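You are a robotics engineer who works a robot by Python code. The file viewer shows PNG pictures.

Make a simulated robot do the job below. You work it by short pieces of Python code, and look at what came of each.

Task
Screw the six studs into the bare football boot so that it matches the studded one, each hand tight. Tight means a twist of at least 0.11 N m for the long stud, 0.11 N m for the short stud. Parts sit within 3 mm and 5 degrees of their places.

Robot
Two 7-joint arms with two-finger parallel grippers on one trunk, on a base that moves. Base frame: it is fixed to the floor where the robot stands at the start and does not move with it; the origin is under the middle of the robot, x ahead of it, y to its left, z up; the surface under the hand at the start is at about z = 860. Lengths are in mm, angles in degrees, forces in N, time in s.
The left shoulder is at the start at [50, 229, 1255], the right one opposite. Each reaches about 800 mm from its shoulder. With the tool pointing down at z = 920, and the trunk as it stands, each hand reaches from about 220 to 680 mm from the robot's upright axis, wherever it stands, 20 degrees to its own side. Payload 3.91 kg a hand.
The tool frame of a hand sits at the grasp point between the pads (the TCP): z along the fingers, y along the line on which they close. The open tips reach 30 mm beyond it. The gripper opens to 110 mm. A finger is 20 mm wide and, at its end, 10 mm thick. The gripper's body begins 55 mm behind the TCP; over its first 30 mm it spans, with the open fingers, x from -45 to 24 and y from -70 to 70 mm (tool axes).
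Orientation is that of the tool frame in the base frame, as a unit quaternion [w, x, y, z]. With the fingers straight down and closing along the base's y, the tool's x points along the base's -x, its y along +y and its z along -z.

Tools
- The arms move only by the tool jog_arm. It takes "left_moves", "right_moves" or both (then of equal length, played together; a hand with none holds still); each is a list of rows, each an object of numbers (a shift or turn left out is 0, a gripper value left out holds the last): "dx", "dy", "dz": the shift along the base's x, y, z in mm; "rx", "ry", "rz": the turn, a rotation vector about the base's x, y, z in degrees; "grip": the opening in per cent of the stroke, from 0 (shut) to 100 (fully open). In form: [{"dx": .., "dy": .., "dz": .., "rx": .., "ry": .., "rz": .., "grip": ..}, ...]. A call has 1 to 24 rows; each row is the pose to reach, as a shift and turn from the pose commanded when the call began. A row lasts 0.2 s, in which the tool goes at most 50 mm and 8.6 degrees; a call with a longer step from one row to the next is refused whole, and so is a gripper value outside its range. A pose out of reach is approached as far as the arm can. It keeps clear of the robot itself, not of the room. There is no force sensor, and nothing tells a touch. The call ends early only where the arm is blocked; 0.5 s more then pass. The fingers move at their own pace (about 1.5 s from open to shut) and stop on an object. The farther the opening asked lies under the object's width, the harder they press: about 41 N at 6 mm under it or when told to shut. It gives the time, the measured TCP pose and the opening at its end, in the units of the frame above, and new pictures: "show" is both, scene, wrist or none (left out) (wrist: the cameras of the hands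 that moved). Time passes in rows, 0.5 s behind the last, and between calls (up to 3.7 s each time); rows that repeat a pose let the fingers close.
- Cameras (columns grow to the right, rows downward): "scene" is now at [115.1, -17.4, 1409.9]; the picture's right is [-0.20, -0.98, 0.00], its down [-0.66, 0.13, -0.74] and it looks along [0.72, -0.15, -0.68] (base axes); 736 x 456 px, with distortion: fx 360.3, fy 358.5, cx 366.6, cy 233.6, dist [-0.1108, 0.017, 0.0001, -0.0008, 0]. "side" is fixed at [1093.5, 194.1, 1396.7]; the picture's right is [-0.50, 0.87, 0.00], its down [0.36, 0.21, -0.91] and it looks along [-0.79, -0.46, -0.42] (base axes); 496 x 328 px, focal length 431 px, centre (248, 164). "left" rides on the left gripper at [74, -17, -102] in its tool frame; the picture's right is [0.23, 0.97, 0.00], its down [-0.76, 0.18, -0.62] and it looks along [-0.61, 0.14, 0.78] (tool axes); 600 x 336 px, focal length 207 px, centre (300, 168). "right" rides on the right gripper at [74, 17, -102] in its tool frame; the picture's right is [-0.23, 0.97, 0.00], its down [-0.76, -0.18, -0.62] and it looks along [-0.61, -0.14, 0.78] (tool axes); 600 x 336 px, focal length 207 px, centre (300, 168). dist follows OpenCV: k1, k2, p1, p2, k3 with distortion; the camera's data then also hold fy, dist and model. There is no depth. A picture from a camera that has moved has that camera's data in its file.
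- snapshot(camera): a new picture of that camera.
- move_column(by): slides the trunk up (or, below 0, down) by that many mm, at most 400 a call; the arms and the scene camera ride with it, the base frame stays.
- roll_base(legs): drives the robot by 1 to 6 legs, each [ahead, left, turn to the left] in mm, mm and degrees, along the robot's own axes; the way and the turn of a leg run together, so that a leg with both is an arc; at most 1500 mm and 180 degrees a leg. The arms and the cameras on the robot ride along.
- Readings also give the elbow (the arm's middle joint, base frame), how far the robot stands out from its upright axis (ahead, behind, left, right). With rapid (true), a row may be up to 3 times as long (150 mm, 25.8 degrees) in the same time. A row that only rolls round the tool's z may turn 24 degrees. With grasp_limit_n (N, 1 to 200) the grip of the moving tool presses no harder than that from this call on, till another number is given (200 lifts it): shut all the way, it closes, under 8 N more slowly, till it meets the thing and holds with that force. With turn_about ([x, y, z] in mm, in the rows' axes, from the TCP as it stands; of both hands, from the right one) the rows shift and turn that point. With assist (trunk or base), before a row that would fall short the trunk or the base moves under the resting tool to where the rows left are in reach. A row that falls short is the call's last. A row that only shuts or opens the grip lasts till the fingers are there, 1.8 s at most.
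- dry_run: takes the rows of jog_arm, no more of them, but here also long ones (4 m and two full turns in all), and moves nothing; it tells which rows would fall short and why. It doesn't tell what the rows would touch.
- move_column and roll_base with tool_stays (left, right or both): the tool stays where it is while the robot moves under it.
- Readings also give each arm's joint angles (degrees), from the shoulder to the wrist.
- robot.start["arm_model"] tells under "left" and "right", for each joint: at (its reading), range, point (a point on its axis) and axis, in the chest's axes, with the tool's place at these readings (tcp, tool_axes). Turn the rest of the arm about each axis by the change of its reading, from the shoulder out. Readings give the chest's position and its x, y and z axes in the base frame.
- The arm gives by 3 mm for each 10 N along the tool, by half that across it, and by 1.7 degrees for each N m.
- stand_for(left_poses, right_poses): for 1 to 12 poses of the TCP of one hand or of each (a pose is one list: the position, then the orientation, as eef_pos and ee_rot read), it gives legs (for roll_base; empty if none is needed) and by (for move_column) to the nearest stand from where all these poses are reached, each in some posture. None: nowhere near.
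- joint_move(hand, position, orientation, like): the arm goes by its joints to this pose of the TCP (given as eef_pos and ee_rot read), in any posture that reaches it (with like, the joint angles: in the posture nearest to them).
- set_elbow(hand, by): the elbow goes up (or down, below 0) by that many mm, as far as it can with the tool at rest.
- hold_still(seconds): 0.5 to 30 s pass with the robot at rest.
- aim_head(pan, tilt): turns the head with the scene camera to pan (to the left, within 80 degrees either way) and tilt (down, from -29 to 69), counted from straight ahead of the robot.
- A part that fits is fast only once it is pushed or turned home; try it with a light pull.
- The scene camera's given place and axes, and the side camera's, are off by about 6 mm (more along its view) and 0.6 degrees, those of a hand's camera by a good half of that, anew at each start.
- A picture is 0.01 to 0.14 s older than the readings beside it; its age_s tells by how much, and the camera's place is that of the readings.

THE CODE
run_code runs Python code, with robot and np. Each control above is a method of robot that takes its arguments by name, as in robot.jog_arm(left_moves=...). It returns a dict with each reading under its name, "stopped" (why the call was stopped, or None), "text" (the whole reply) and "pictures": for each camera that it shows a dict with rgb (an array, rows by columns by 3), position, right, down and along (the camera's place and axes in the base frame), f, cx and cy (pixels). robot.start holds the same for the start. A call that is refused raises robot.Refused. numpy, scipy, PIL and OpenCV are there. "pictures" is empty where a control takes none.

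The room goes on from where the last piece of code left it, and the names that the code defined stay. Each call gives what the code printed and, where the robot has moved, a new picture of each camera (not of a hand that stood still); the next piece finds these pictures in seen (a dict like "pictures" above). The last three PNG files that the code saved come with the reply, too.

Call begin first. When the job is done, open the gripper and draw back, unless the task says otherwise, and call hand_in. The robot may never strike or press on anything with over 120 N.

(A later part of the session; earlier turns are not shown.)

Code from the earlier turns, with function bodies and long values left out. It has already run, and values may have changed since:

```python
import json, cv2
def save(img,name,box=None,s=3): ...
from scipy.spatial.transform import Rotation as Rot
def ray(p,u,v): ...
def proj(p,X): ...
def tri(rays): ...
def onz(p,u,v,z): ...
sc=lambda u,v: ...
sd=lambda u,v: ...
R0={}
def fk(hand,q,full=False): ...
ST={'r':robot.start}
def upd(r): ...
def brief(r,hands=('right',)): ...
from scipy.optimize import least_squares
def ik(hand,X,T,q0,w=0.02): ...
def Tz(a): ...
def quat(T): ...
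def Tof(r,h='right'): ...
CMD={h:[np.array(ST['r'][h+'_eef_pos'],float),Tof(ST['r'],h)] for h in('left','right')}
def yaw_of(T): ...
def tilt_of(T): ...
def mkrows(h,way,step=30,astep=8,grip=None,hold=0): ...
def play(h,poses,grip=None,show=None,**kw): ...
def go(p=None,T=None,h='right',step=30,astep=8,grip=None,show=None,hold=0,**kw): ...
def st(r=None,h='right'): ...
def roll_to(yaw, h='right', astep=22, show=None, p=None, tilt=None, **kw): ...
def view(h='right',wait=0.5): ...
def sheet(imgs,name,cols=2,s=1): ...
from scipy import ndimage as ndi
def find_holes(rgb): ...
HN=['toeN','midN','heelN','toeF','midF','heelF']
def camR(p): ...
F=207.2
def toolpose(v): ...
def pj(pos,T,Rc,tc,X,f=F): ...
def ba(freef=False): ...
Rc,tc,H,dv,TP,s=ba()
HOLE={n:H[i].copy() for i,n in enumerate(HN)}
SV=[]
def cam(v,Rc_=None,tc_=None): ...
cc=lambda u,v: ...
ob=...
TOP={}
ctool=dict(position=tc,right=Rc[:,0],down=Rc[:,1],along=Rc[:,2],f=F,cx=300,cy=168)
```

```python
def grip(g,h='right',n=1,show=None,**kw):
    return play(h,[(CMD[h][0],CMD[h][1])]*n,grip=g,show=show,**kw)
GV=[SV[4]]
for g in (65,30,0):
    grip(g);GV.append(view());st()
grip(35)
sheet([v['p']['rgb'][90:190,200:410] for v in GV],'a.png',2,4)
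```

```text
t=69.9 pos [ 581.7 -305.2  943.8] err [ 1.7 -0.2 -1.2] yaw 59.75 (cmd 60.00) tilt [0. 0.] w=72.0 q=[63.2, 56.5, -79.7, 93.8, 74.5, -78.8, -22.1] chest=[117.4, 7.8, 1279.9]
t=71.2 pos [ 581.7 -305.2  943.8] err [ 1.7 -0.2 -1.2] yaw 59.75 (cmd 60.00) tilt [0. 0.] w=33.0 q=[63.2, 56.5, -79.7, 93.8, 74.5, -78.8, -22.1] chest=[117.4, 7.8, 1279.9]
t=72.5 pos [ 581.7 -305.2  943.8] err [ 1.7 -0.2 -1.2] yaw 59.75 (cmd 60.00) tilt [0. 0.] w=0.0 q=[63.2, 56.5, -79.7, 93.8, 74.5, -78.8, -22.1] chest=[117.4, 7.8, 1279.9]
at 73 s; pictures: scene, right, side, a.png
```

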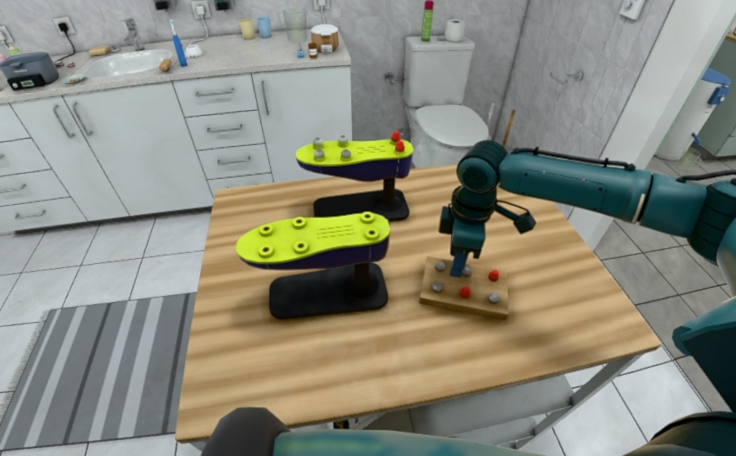

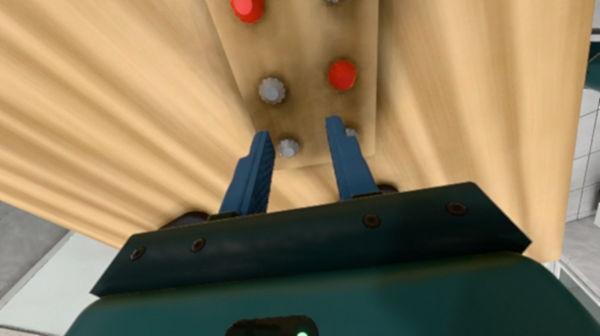

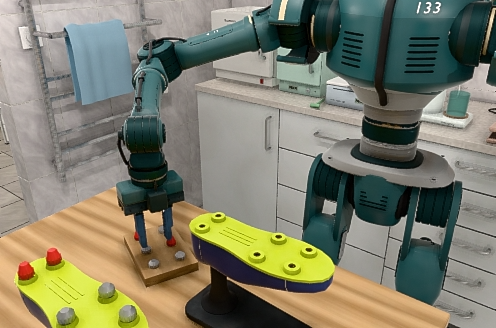

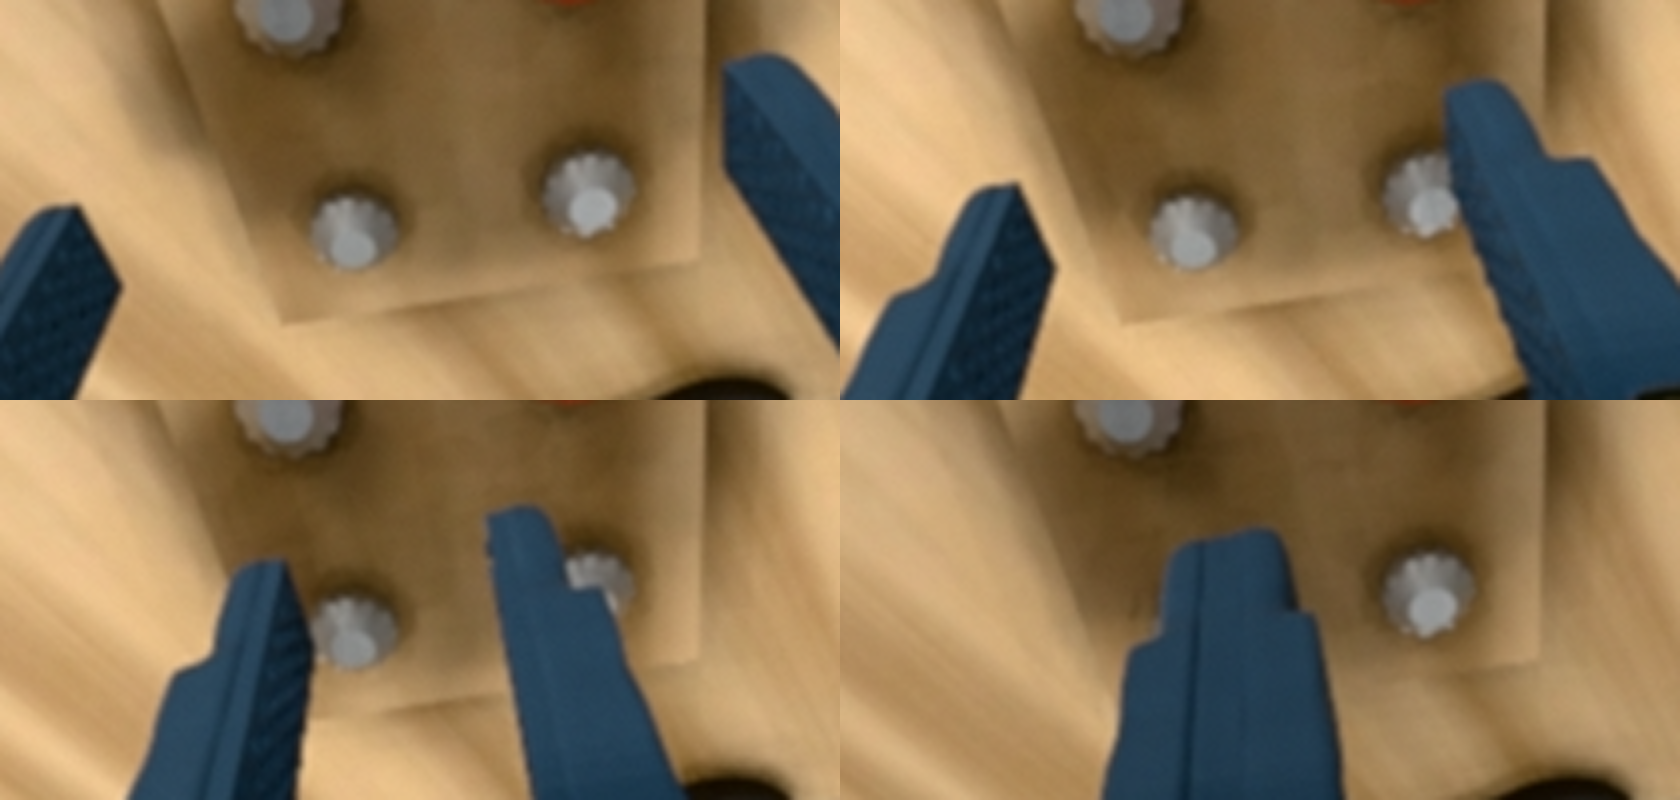

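```python
c4=lambda u,v:(200+(u+.5)/4,90+(v+.5)/4)
Lf={110.2:(79,205),72:(1019-840,182),33:(284,160),0:(1206-840,140)}
Rf={110.2:(722,68),72:(1443-840,92),33:(486,115),0:(1206-840,140)}
Lb={110.2:(122,287),72:(1057-840,267),33:(315,247)}
for nm,o,sg in (('L',Lf,-1),('R',Rf,1),('Lb',Lb,-1)):
    rs=[]
    for w,uv in o.items():
        O,d=ray(ctool,*c4(*uv));rs.append((O-np.array([0,sg*w/2,0]),d))
    print(nm,tri(rs))
```

```text
L (array([ 7.05, -3.22, 31.54]), [np.float64(0.4685228767796628), np.float64(0.2623750635042993), np.float64(0.7079355168617841), np.float64(0.6797101706881523)])
R (array([12.62, -0.79, 20.08]), [np.float64(0.9479975438488647), np.float64(0.39646124932818005), np.float64(1.7080179121412882), np.float64(1.2640381929810514)])
Lb (array([-9.22, -1.11, 26.54]), [np.float64(0.2055423907216336), np.float64(0.1596117356480287), np.float64(0.16963605519568936)])
at 73 s; pictures: none, as the robot has not moved
```

```python
def stud_mask(rgb):
    im=rgb.astype(float);R_,G_,B_=im[...,0],im[...,1],im[...,2]
    red=np.clip((R_/(G_+10)-1.5)/1.0,0,1)*(R_>70)
    grey=np.clip((B_/(R_+1)-0.62)/0.2,0,1)*(B_/(R_+5)<1.25)*(R_>45)
    return red,grey
def find_stud(rgb,uv,kind,rad=22):
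    red,grey=stud_mask(rgb);w=red if kind=='r' else grey
    m=ndi.binary_fill_holes(ndi.binary_opening(w>0.5,iterations=1));lab,n=ndi.label(m)
    u,v=int(uv[0]),int(uv[1])
    if not(12<u<588 and 12<v<324): return None
    ls=lab[v-4:v+5,u-4:u+5];ls=ls[ls>0]
    if len(ls)==0: return None
    mm=lab==np.bincount(ls).argmax()
    if not 80<mm.sum()<1500 or mm[0].any(): return None
    im=rgb.astype(float);blue=(im[...,2]>1.35*im[...,0]+8)
    if (ndi.binary_dilation(mm,iterations=2)&blue).sum()>2: return None
    ww=np.where(ndi.binary_erosion(mm),1,w)*ndi.binary_dilation(mm)
    ys,xs=np.nonzero(ww);a=ww[ys,xs]
    return np.array([(xs*a).sum()/a.sum()+.5,(ys*a).sum()/a.sum()+.5,a.sum()])
SN=['g1','r1','g2','g3','g4','r2']
SO=[]
for vi,v in enumerate(SV):
    c=cam(v)
    for k,n in enumerate(SN):
        o=find_stud(c['rgb'],proj(c,R0[n]+[-2,1,-2]),n[0])
        if o is not None: SO.append((vi,k,o))
TPs=[toolpose(v) for v in SV]
def f(x):
    Sx=x[:18].reshape(6,3);dv=x[18:].reshape(-1,6);res=[]
    for vi,k,o in SO:
        res+=list((pj(TPs[vi][0]+dv[vi,:3],Rot.from_rotvec(np.radians(dv[vi,3:])).as_matrix()@TPs[vi][1],Rc,tc,Sx[k])-o[:2])/0.3)
    return np.r_[res,(dv[:,:3]/.5).ravel(),(dv[:,3:]/.1).ravel()]
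s=least_squares(f,np.r_[np.ravel([R0[n] for n in SN]),np.zeros(6*len(SV))],loss='soft_l1')
STUD={n:s.x[3*k:3*k+3].copy() for k,n in enumerate(SN)}
print(len(SO),np.sqrt(np.mean(s.fun[:2*len(SO)]**2))*.3,s.x[18:].reshape(-1,6))
for n in SN: print(n,STUD[n])
def loc_block(v,names=SN):
    pos,T=toolpose(v);c=cam(v);ob=[]
    for n in names:
        o=find_stud(c['rgb'],proj(c,STUD[n]),n[0])
        if o is not None: ob.append((n,o))
    def f(x):
        T2=Rot.from_rotvec(np.radians(x[3:])).as_matrix()@T
        return np.r_[np.ravel([(pj(pos+x[:3],T2,Rc,tc,STUD[n])-o[:2])/0.3 for n,o in ob]),x[:3]/0.7,x[3:]/0.1]
    s=least_squares(f,np.zeros(6),loss='soft_l1')
    return pos+s.x[:3],[n for n,o in ob]
ctr=np.mean([STUD[n] for n in('g1','r1','g3','g4')],0);print(ctr)
grip(0)
go([ctr[0],ctr[1],925],step=8)
for z in (916,913,911,909,907):
    go([ctr[0],ctr[1],z],step=2);v=view();print(z,v['pos'],toolpose(v)[0],loc_block(v))
```

```text
26 0.30964031159040034 [[-0.04  0.24  0.25  0.02  0.01 -0.06]
 [-0.16  0.58 -0.2  -0.01  0.03 -0.02]
 [ 0.13 -0.37 -0.13  0.01  0.01 -0.02]
 [-0.06 -0.92 -0.31 -0.02 -0.03  0.04]
 [ 0.13  0.15  0.49 -0.   -0.01  0.05]]
g1 [ 564.72 -262.61  888.9 ]
r1 [ 537.15 -307.04  887.76]
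g2 [ 509.2  -351.21  884.99]
g3 [ 609.07 -290.38  889.18]
g4 [ 581.75 -334.74  888.08]
r2 [ 554.03 -379.01  887.64]
[ 573.17 -298.69  888.48]
916 [ 573.6 -298.9  916. ] [ 573.8  -298.56  915.73] (array([ 574.71, -298.85,  915.41]), ['g1', 'r1', 'g4'])
913 [ 573.8 -298.8  913.3] [ 574.13 -298.6   913.48] (array([ 574.7 , -298.82,  913.46]), ['g1', 'r1', 'g4'])
911 [ 574.8 -297.8  910.7] [ 574.8  -298.15  910.87] (array([ 574.77, -298.43,  910.58]), ['g1', 'r1', 'g4'])
909 [ 574.5 -300.2  909.6] [ 574.1  -299.55  909.86] (array([ 574.43, -299.37,  909.78]), ['g1', 'r1', 'g4'])
907 [ 574.4 -300.3  909.6] [ 574.05 -299.63  909.83] (array([ 574.44, -299.36,  909.7 ]), ['g1', 'r1', 'g4'])
at 81 s; pictures: scene, right, side
```

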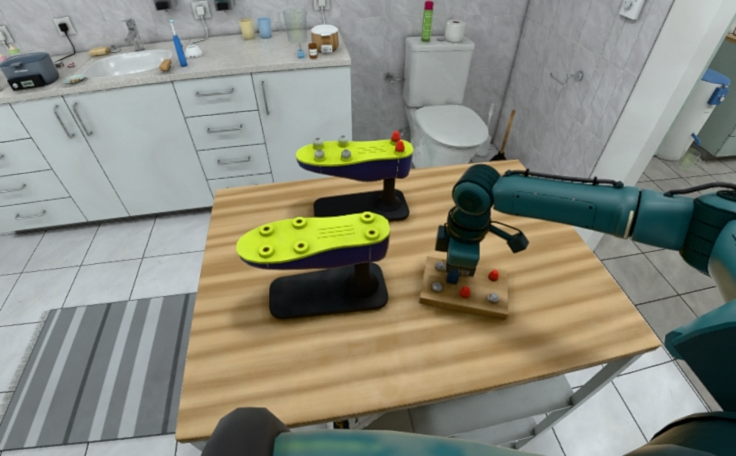

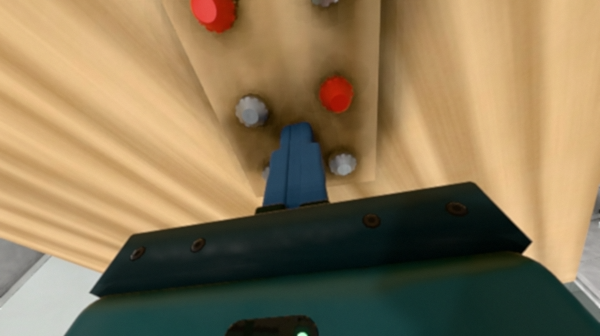

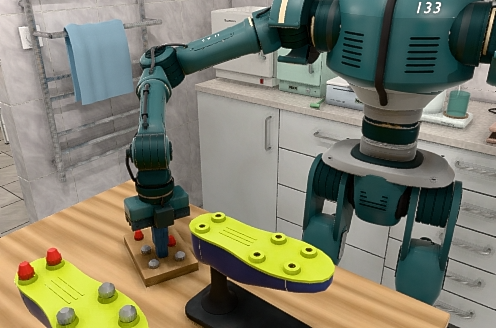

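```python
go([ctr[0],ctr[1],938],step=8);grip(30)
def servo_block(target,n=3,tol=0.45):
    for i in range(n):
        v=view();p,used=loc_block(v,AVAIL);e=np.array(target)-p
        print('  at',p,'err',-e,used)
        if np.abs(e).max()<tol or i==n-1: break
        go(CMD['right'][0]+np.clip(e,-3,3),step=2)
    return v,p
AVAIL=list(SN)
g=STUD['g1']
go([g[0]-1,g[1],938],step=10)
go([g[0]-1,g[1],922],step=5)
v,p=servo_block([g[0],g[1],922])
go(CMD['right'][0]+[0,0,-10],step=3)
v,p=servo_block([g[0],g[1],911.3]);st()
save(v['p']['rgb'],'a.png',(230,60,380,190),8)
```

```text
at [ 564.78 -262.25  922.33] err [0.05 0.36 0.33] ['g1', 'r1', 'g3', 'g4']
  at [ 564.59 -262.46  911.41] err [-0.13  0.15  0.11] ['g1', 'r1', 'g3', 'g4']
t=87.7 pos [ 564.1 -262.5  911. ] err [ 0.38  0.11 -1.  ] yaw 59.75 (cmd 60.00) tilt [0.2  0.11] w=32.9 q=[58.7, 52.5, -80.4, 96.5, 69.3, -76.9, -14.9] chest=[116.7, 7.5, 1278.9]
at 88 s; pictures: scene, right, side, a.png
```

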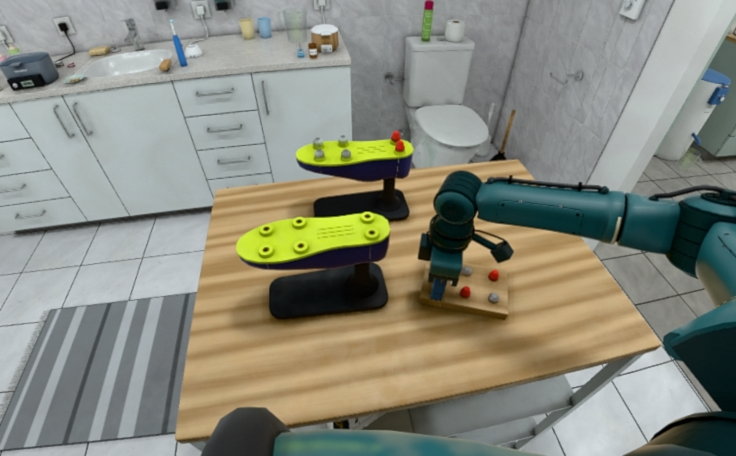

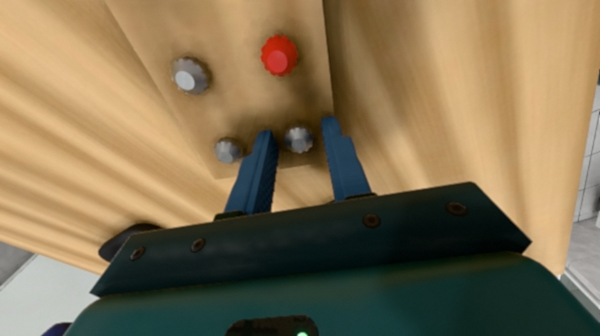

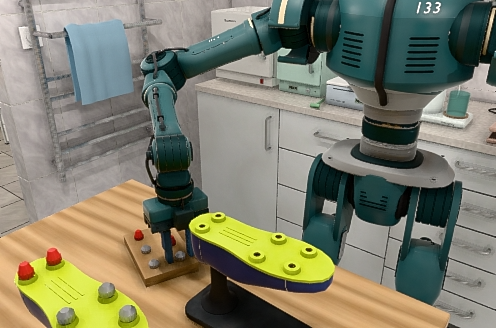

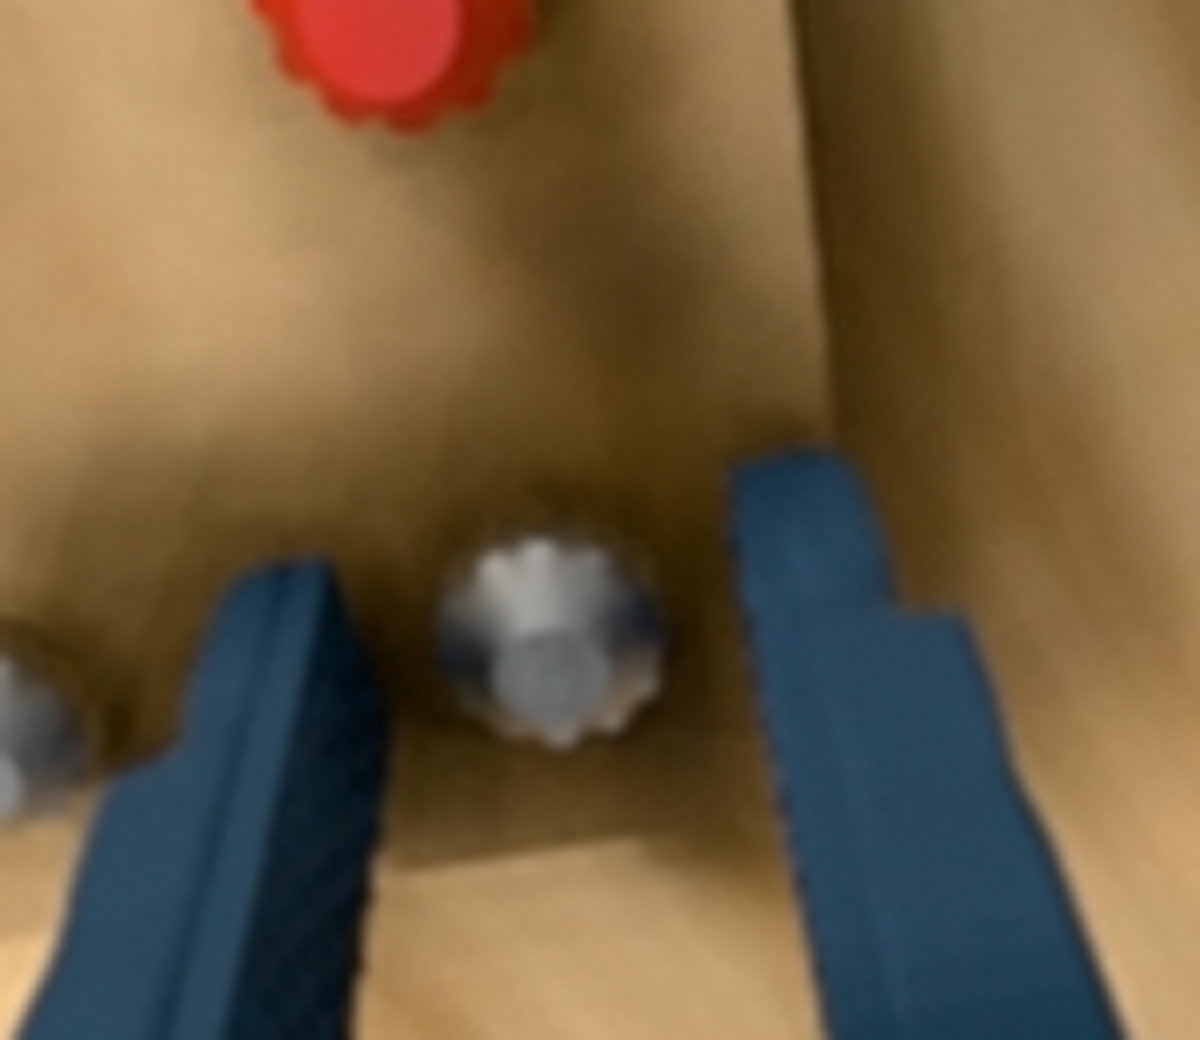

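```python
def overlay(rgb,circles,box=(260,100,340,175),s=10):
    x0,y0,x1,y1=box
    im=cv2.resize(np.ascontiguousarray(rgb[y0:y1,x0:x1]),None,fx=s,fy=s,interpolation=cv2.INTER_CUBIC)
    for (cx,cy,cz,rad,col) in circles:
        for a in np.linspace(0,2*np.pi,24,endpoint=False):
            uv=proj(ctool,[cx+rad*np.cos(a),cy+rad*np.sin(a),cz])
            cv2.circle(im,(int((uv[0]-x0)*s),int((uv[1]-y0)*s)),2,col,-1)
    return im
CIR=[(0,0,31.4,9,(0,255,0)),(0,0,18.5,4.5,(255,255,0))]
v0=v
grip(0,grasp_limit_n=20);v1=view();st()
go(CMD['right'][0]+[0,0,14],step=2);go(CMD['right'][0]+[0,0,25],step=8);v2=view();st()
sheet([overlay(x['p']['rgb'],CIR,s=7) for x in (v0,v1,v2)],'a.png',3)
```

```text
t=89.3 pos [ 564.1 -262.5  911.1] err [ 0.38  0.11 -0.9 ] yaw 59.75 (cmd 60.00) tilt [0.2  0.11] w=18.0 q=[58.7, 52.5, -80.3, 96.5, 69.3, -76.9, -14.9] chest=[116.7, 7.5, 1278.9]
t=92.8 pos [ 564.1 -263.3  951.7] err [ 0.38 -0.69  0.7 ] yaw 59.75 (cmd 60.00) tilt [0.2  0.11] w=18.0 q=[63.2, 54.5, -80.0, 100.2, 72.6, -80.9, -13.9] chest=[116.7, 7.5, 1278.9]
at 93 s; pictures: scene, right, side, a.png
```

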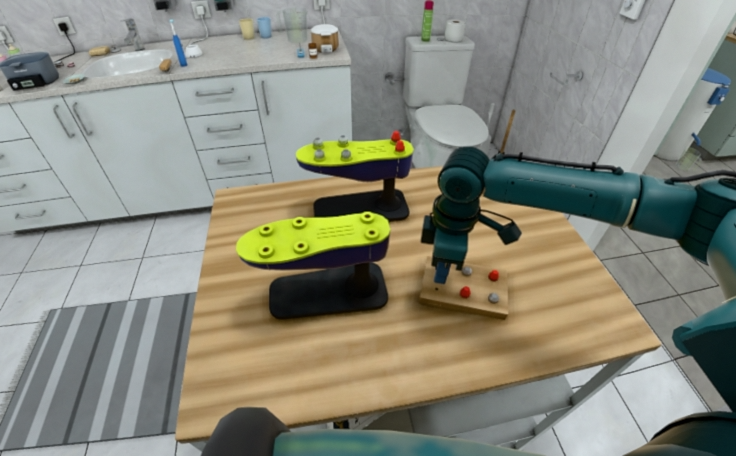

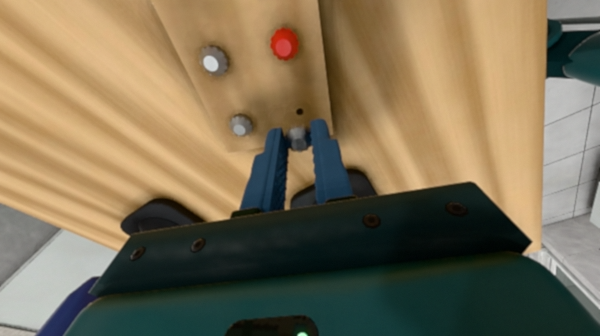

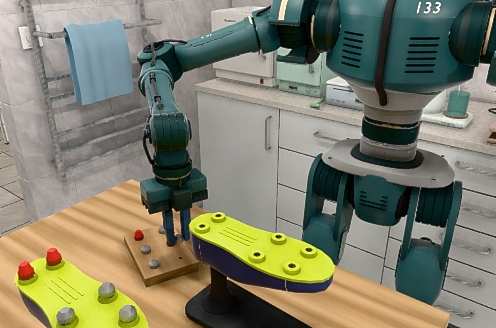

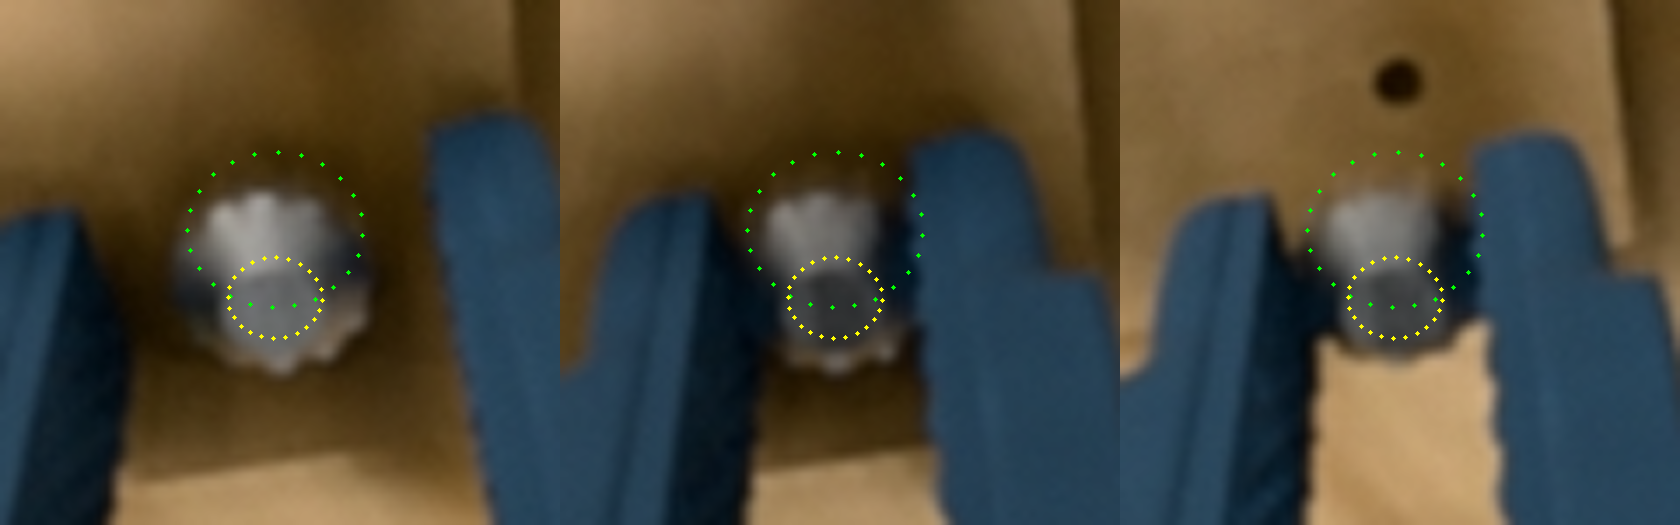

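```python
HELD0=v2
pos_,_=loc_block(v2,['r1','g3','g4']);c=cam(v2);print(pos_,toolpose(v2)[0])
print('block hole g1',onz(c,260+(1398-1120+.5)/7,100+(81+.5)/7,879.7),STUD['g1'])
go([555,-275,1000]);go([555,-275,1130]);st()
def Tlook(az,el=0):
    z=np.array([np.cos(np.radians(el))*np.cos(np.radians(az)),np.cos(np.radians(el))*np.sin(np.radians(az)),np.sin(np.radians(el))])
    y=np.cross(z,[0,0,1]);y/=np.linalg.norm(y);return np.c_[np.cross(y,z),y,z]
TL=Tlook(-45)
ch=np.array(ST['r']['chest position'])
for tgt in ([470,150,1110],[533,73,1011],[500,-60,1011]):
  for q0 in ([30,20,0,90,0,0,0],[30,30,-40,100,-60,0,0],[30,30,-40,100,60,0,0],[50,40,-60,100,-70,20,-100],[50,40,-60,100,70,20,100]):
    q,e=ik('left',np.array(tgt)-ch,TL,np.array(q0,float));print(tgt,q.round(0),round(e,1),(fk('left',q,True)[2][3]+ch).round(0))
```

```text
[ 564.83 -263.24  952.04] [ 564.33 -263.45  951.66]
block hole g1 [ 564.95 -262.27  879.7 ] [ 564.72 -262.61  888.9 ]
t=94.9 pos [ 554.2 -275.2 1127.5] err [-0.8 -0.2 -2.5] yaw 59.75 (cmd 60.00) tilt [0.2  0.11] w=18.0 q=[80.3, 59.3, -70.3, 107.5, 88.6, -102.2, -12.4] chest=[116.0, 6.4, 1278.1]
[470, 150, 1110] [-18.  64. -20. 141. -66.  -8. -69.] 0.0 [ 141.  512. 1138.]
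[470, 150, 1110] [  9.  77. -52. 141. -79. -23. -51.] 0.0 [ 192.  534. 1196.]
[470, 150, 1110] [-21.  60. -15. 141. 142.   4.  81.] 0.0 [ 127.  501. 1121.]
[470, 150, 1110] [ 24.  79. -68. 141. -79. -26. -49.] 0.0 [ 205.  536. 1210.]
[470, 150, 1110] [ 30.  79. -74. 141. 101.  28. 131.] 0.0 [ 209.  536. 1214.]
[533, 73, 1011] [ -5.  32. -31. 116. -99.   7. -57.] 0.1 [ 159.  389. 1008.]
[533, 73, 1011] [ 15.  47. -58. 116. -82. -15. -60.] 0.0 [ 233.  452. 1066.]
[533, 73, 1011] [  1.  38. -39. 116. 135.   1.  74.] 0.0 [ 184.  417. 1027.]
[533, 73, 1011] [  1.  39. -40. 116. -62.  -2. -89.] 0.0 [ 186.  419. 1029.]
[533, 73, 1011] [ 24.  50. -69. 116.  99.  22. 123.] 0.0 [ 258.  462. 1087.]
[500, -60, 1011] [ 19.  27. -70. 113. -56. -27. -98.] 0.0 [ 265.  358. 1010.]
[500, -60, 1011] [ 29.  29. -81. 113. -59. -35. -88.] 0.0 [ 305.  368. 1034.]
[500, -60, 1011] [  5.  20. -55. 113. 138.  16.  57.] 0.0 [205. 327. 984.]
[500, -60, 1011] [  17.   26.  -68.  113.  -55.  -26. -100.] 0.0 [ 257.  354. 1006.]
[500, -60, 1011] [ 29.  29. -81. 113. 121.  35.  92.] 0.0 [ 303.  368. 1033.]
at 95 s; pictures: scene, right, side
```

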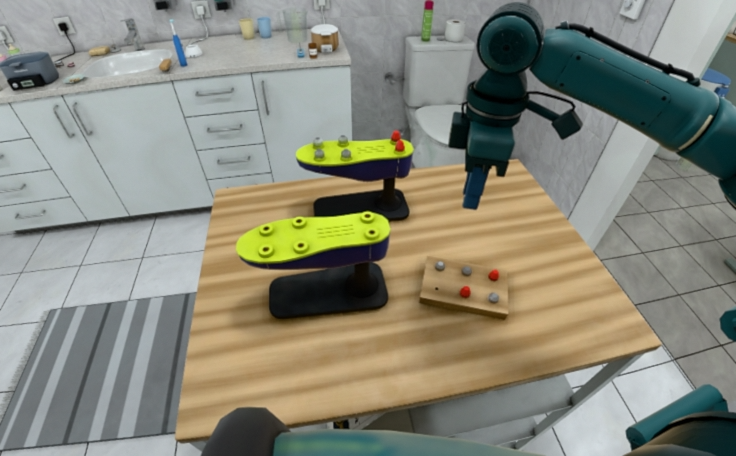

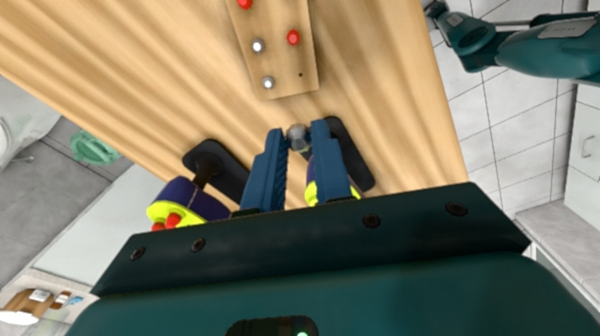

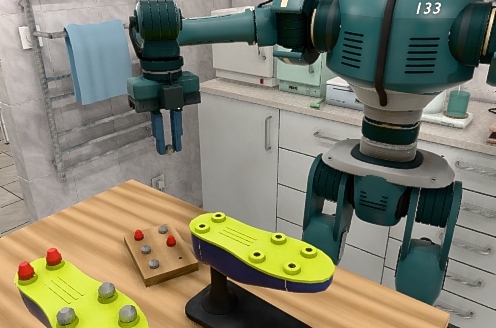

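```python
grip(0,'left')
q,e=ik('left',np.array([490,160,1130])-ch,TL,np.array([30,70,-68,135,-79,-30,-49.]));print(q,e)
r=upd(robot.joint_move(hand='left',position=[490,160,1130],orientation=quat(TL),like=[float(a) for a in q]));brief(r,('left','right'))
CMD['left']=[np.array([490,160,1130.]),TL.copy()]
go([510,100,1020],h='left',step=20);st(h='left');st()
```

```text
[ 30.68  80.79 -67.55 139.73 -76.16 -23.23 -45.55] 0.002374026573048147
t=100.1 stopped=None | left [489.5, 159.1, 1129.5] [0.269, 0.655, -0.27, 0.653] w=0.0 q=[30.7, 80.3, -67.7, 139.8, -75.1, -23.2, -46.9] | right [554.6, -276.6, 1128.6] [0.002, -0.498, 0.867, 0.0] w=18.0 q=[80.5, 59.4, -71.0, 107.5, 88.6, -101.7, -12.4]
t=101.9 pos [ 508.6   99.8 1019.8] err [-1.4 -0.2 -0.2] yaw 134.98 (cmd 135.00) tilt [ 40.51 -40.52] w=0.0 q=[24.6, 57.6, -73.4, 121.5, -85.2, -25.8, -51.9] chest=[116.1, 7.8, 1279.7]
t=101.9 pos [ 554.6 -276.5 1128.7] err [-0.4 -1.5 -1.3] yaw 59.75 (cmd 60.00) tilt [0.2  0.11] w=18.0 q=[80.6, 59.4, -71.0, 107.5, 88.6, -101.7, -12.4] chest=[116.1, 7.8, 1279.7]
at 102 s; pictures: scene, left, side
```

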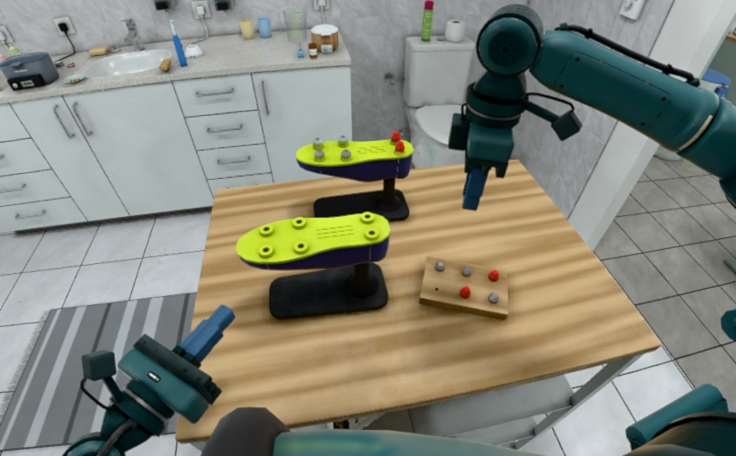

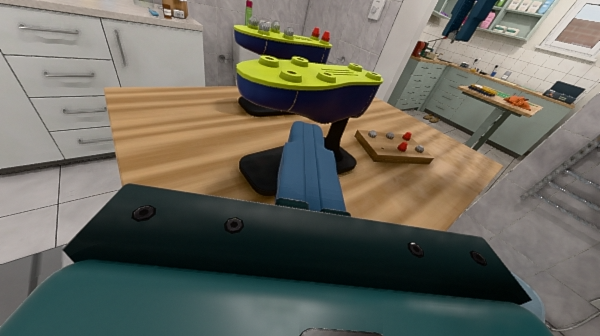

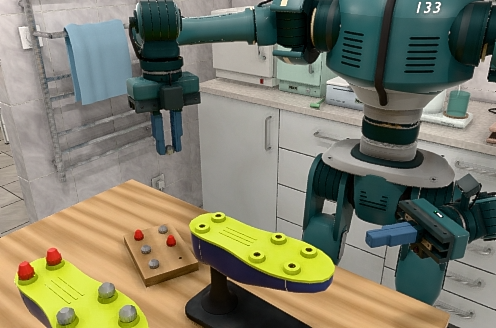

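```python
go([580,-50,1135]);roll_to(135)
go([540,92,1135],step=20);go([540,92,1116],step=6)
LV=[]
for y in (135,45,-45):
    roll_to(y);v=view();v['L']=robot.snapshot(camera='left')['pictures']['left'];LV.append(v);st()
    print(proj(v['L'],v['pos']+[0,0,-30]))
sheet([v['L']['rgb'][0:90,250:350] for v in LV],'a.png',3,6)
```

```text
t=109.1 pos [ 540.6   92.2 1116.2] err [0.6 0.2 0.2] yaw 134.82 (cmd 135.00) tilt [-0.12  0.3 ] w=18.0 q=[86.6, -0.4, -81.1, 81.4, 85.4, -98.2, -53.4] chest=[116.4, 8.3, 1278.9]
[298.5   23.17]
t=111.2 pos [ 540.8   91.2 1115.8] err [ 0.8 -0.8 -0.2] yaw 44.92 (cmd 45.00) tilt [0.21 0.09] w=18.0 q=[85.4, -0.5, -79.6, 81.6, 83.7, -99.6, 36.4] chest=[116.4, 8.3, 1278.6]
[299.57  24.32]
t=113.1 pos [ 540.7   91.  1115.7] err [ 0.7 -1.  -0.3] yaw -45.18 (cmd -45.00) tilt [-0.04 -0.11] w=18.0 q=[83.0, -1.0, -76.8, 81.7, 80.9, -102.1, 126.1] chest=[116.8, 6.9, 1278.8]
[299.9   24.65]
at 113 s; pictures: scene, right, left, side, a.png
```

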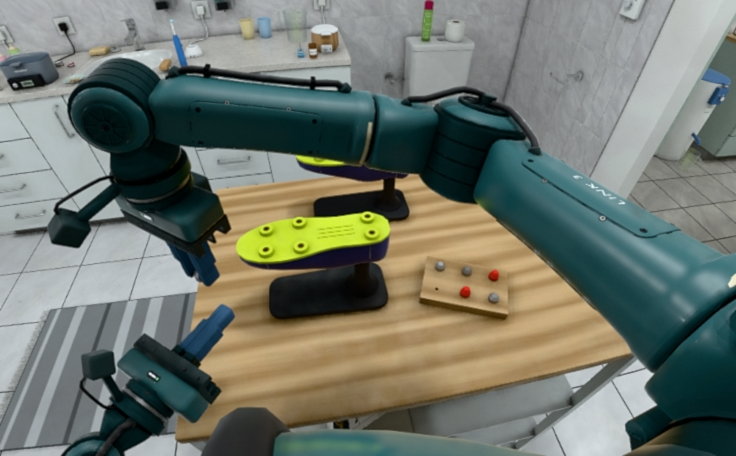

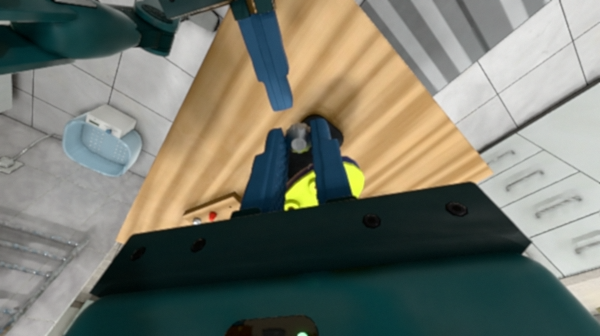

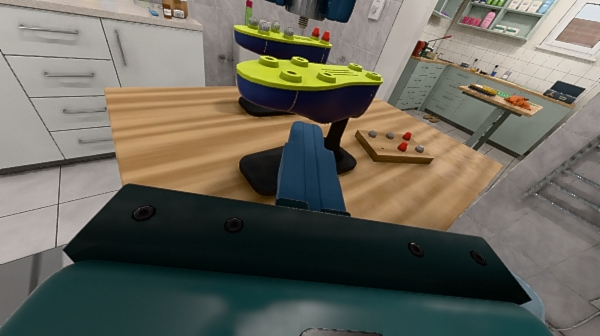

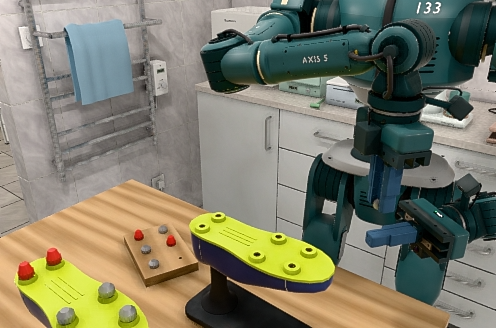

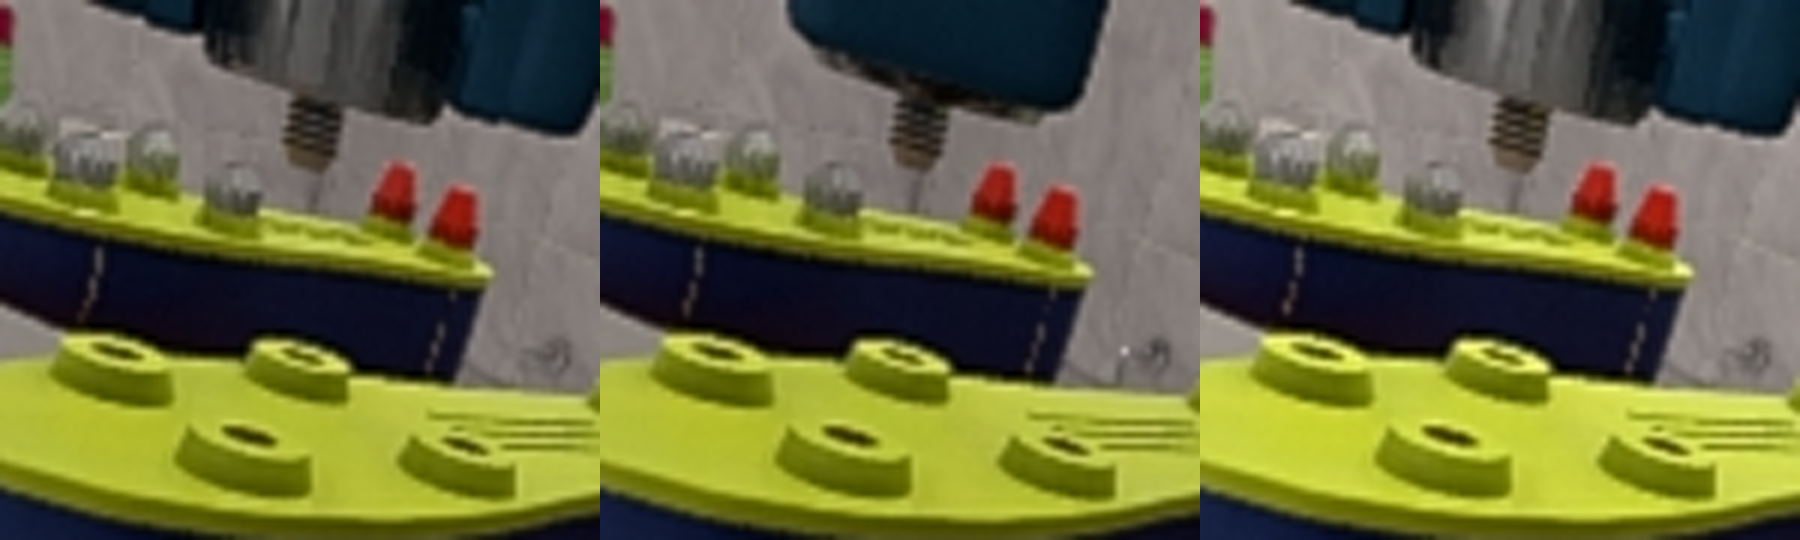

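```python
def rect(p,X,hw=20,up=20,dn=15,s=14,grid=True):
    X=np.array(X,float);d=X-p['position'];d[2]=0;d/=np.linalg.norm(d);rt=np.cross(d,[0,0,1])
    a,b=np.meshgrid(np.arange(-hw*s,hw*s)/s,np.arange(up*s,-dn*s,-1)/s)
    P=X+a[...,None]*rt+b[...,None]*np.array([0,0,1.]);D=P-p['position']
    z=D@p['along'];x=D@p['right']/z;y=D@p['down']/z
    if 'dist' in p:
        k1,k2,p1,p2,k3=p['dist'];r2=x*x+y*y;k=1+k1*r2+k2*r2*r2;x,y=x*k+2*p1*x*y+p2*(r2+2*x*x),y*k+p1*(r2+2*y*y)+2*p2*x*y
    u=p['cx']+p['f']*x-.5;v=p['cy']+p.get('fy',p['f'])*y-.5
    im=cv2.remap(p['rgb'],u.astype(np.float32),v.astype(np.float32),cv2.INTER_CUBIC)
    if grid:
        for k in range(-dn,up+1):
            yy=int((up-k)*s);cv2.line(im,(0,yy),(16 if k%5==0 else 7,yy),(255,255,255),1)
        for k in range(-hw,hw+1):
            xx=int((hw+k)*s);cv2.line(im,(xx,im.shape[0]-1),(xx,im.shape[0]-(16 if k%5==0 else 7)),(255,255,255),1)
    return im
def leftpic(): return robot.snapshot(camera='left')['pictures']['left']
go([540,92,1104],step=4);v=view();v['L']=leftpic();LV.append(v);st()
sheet([rect(x['L'],toolpose(x)[0]+[0,0,-30],s=16) for x in LV],'a.png',2)
```

```text
t=114.4 pos [ 540.6   90.7 1103.9] err [ 0.6 -1.3 -0.1] yaw -44.92 (cmd -45.00) tilt [ 0.06 -0.15] w=18.0 q=[81.9, -0.8, -77.6, 81.9, 80.0, -101.1, 126.0] chest=[116.8, 6.9, 1278.8]
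at 114 s; pictures: scene, right, side, a.png
```

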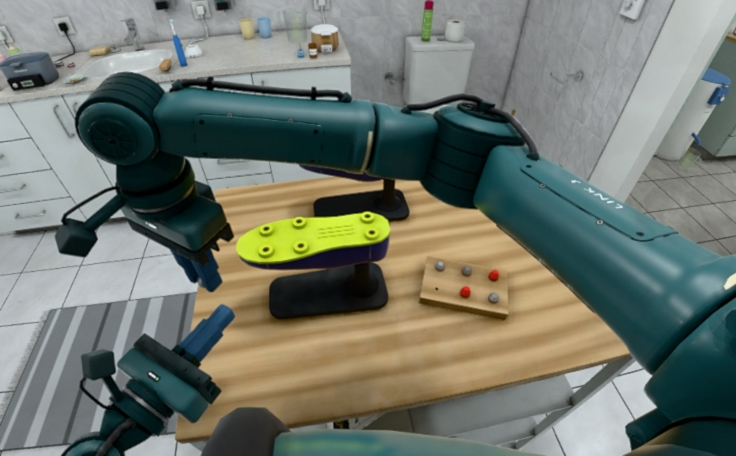

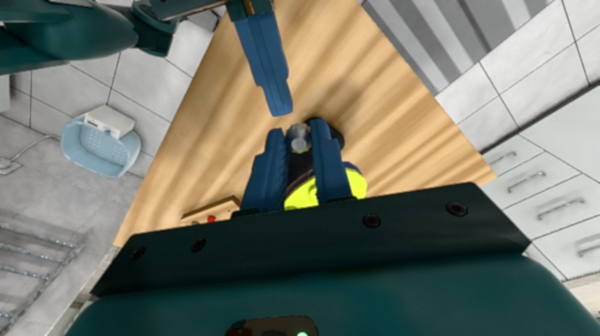

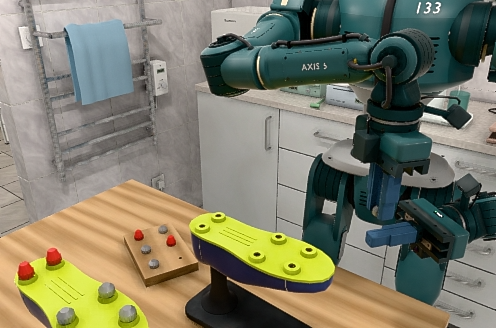

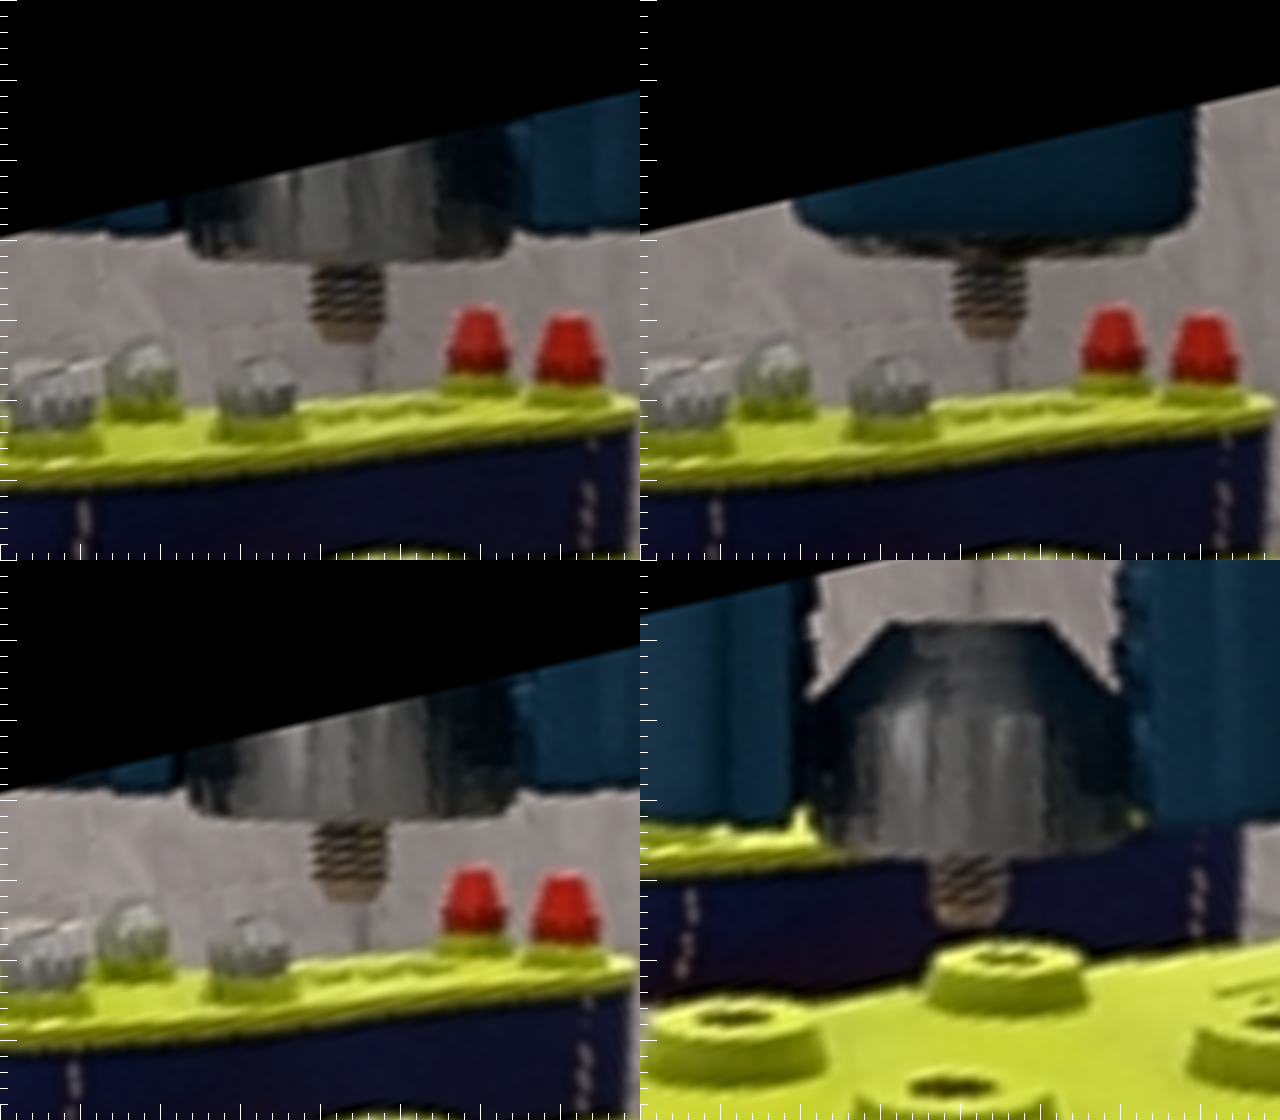

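```python
EMPTY=list(HN)
def loc_boot(v,verbose=False):
    pos,T=toolpose(v);c=cam(v);hs=find_holes(c['rgb']);ob=[]
    im=c['rgb'].astype(float);blue=(im[...,2]>1.35*im[...,0]+8)
    for n in EMPTY:
        uv=proj(c,HOLE[n])
        if not hs: break
        d=[np.hypot(h[0]-uv[0],h[1]-uv[1]) for h in hs];j=int(np.argmin(d))
        if d[j]<7: ob.append((n,np.array(hs[j][:2])))
    if not ob: return pos,[],yaw_of(T)
    def f(x):
        T2=Rot.from_rotvec(np.radians(x[3:])).as_matrix()@T
        return np.r_[np.ravel([(pj(pos+x[:3],T2,Rc,tc,HOLE[n])-o)/0.15 for n,o in ob]),x[:3]/0.6,x[3:]/0.1]
    s=least_squares(f,np.zeros(6),loss='soft_l1')
    if verbose: print('   resid',s.fun[:2*len(ob)]*.15,s.x)
    return pos+s.x[:3],[n for n,o in ob],yaw_of(T)+s.x[5]
def servo_boot(target,n=4,tol=0.35):
    for i in range(n):
        v=view();p,used,_=loc_boot(v);e=np.array(target)-p
        print('  at',p,'err',-e,'read',toolpose(v)[0]-p,used)
        if np.abs(e).max()<tol or i==n-1: break
        go(CMD['right'][0]+np.clip(e,-3,3),step=2)
    return v,p
go([540,92,1130],step=10);go([610,10,1120],step=20)
h=HOLE['midF']
roll_to(220)
go([h[0],h[1],1100],step=15);go([h[0],h[1],1085],step=4);st()
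go([528,75,1005],h='left',step=8)
v,p=servo_boot([h[0],h[1],1085])
go(CMD['right'][0]+[0,0,-11],step=2)
v,p=servo_boot([h[0],h[1],1074]);st()
L=leftpic()
sheet([rect(L,h,s=16,up=25,dn=10),rect(robot.snapshot(camera='side')['pictures']['side'],h,s=16,up=25,dn=10)],'a.png',2)
```

```text
t=123.5 pos [ 661.2  -42.9 1085.5] err [ 1.42 -1.09  0.5 ] yaw -139.87 (cmd -140.00) tilt [-0.11 -0.04] w=18.0 q=[85.0, 13.9, -83.5, 69.0, 83.5, -93.2, -165.3] chest=[117.2, 7.6, 1286.0]
  at [ 660.9   -43.14 1085.2 ] err [ 1.12 -1.34  0.2 ] read [-0.35  0.17  0.54] ['toeN', 'toeF', 'heelF']
  at [ 659.58  -40.59 1085.2 ] err [-0.2   1.22  0.2 ] read [ 1.14 -0.02  0.17] ['toeN', 'toeF', 'heelF']
  at [ 659.55  -41.94 1084.74] err [-0.23 -0.13 -0.26] read [-0.38  0.11  0.07] ['toeN', 'toeF', 'heelF']
  at [ 659.69  -42.61 1073.99] err [-0.09 -0.8  -0.01] read [ 0.29 -0.5   0.22] ['toeN', 'toeF']
  at [ 659.07  -40.17 1073.62] err [-0.71  1.64 -0.38] read [-0.1   0.02 -0.03] ['toeN', 'toeF']
  at [ 660.8   -41.82 1074.75] err [ 1.02 -0.02  0.75] read [ 0.29  0.33 -0.05] ['toeN', 'toeF']
  at [ 659.65  -42.63 1073.92] err [-0.13 -0.83 -0.08] read [0.44 0.95 0.23] ['toeN', 'toeF']
t=133.3 pos [ 659.2  -41.8 1074.9] err [0.56 0.7  1.66] yaw -139.87 (cmd -140.00) tilt [-0.11 -0.04] w=18.0 q=[84.6, 14.1, -85.2, 69.4, 83.8, -91.5, -164.9] chest=[117.2, 7.6, 1286.0]
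at 133 s; pictures: scene, right, left, side, a.png
```

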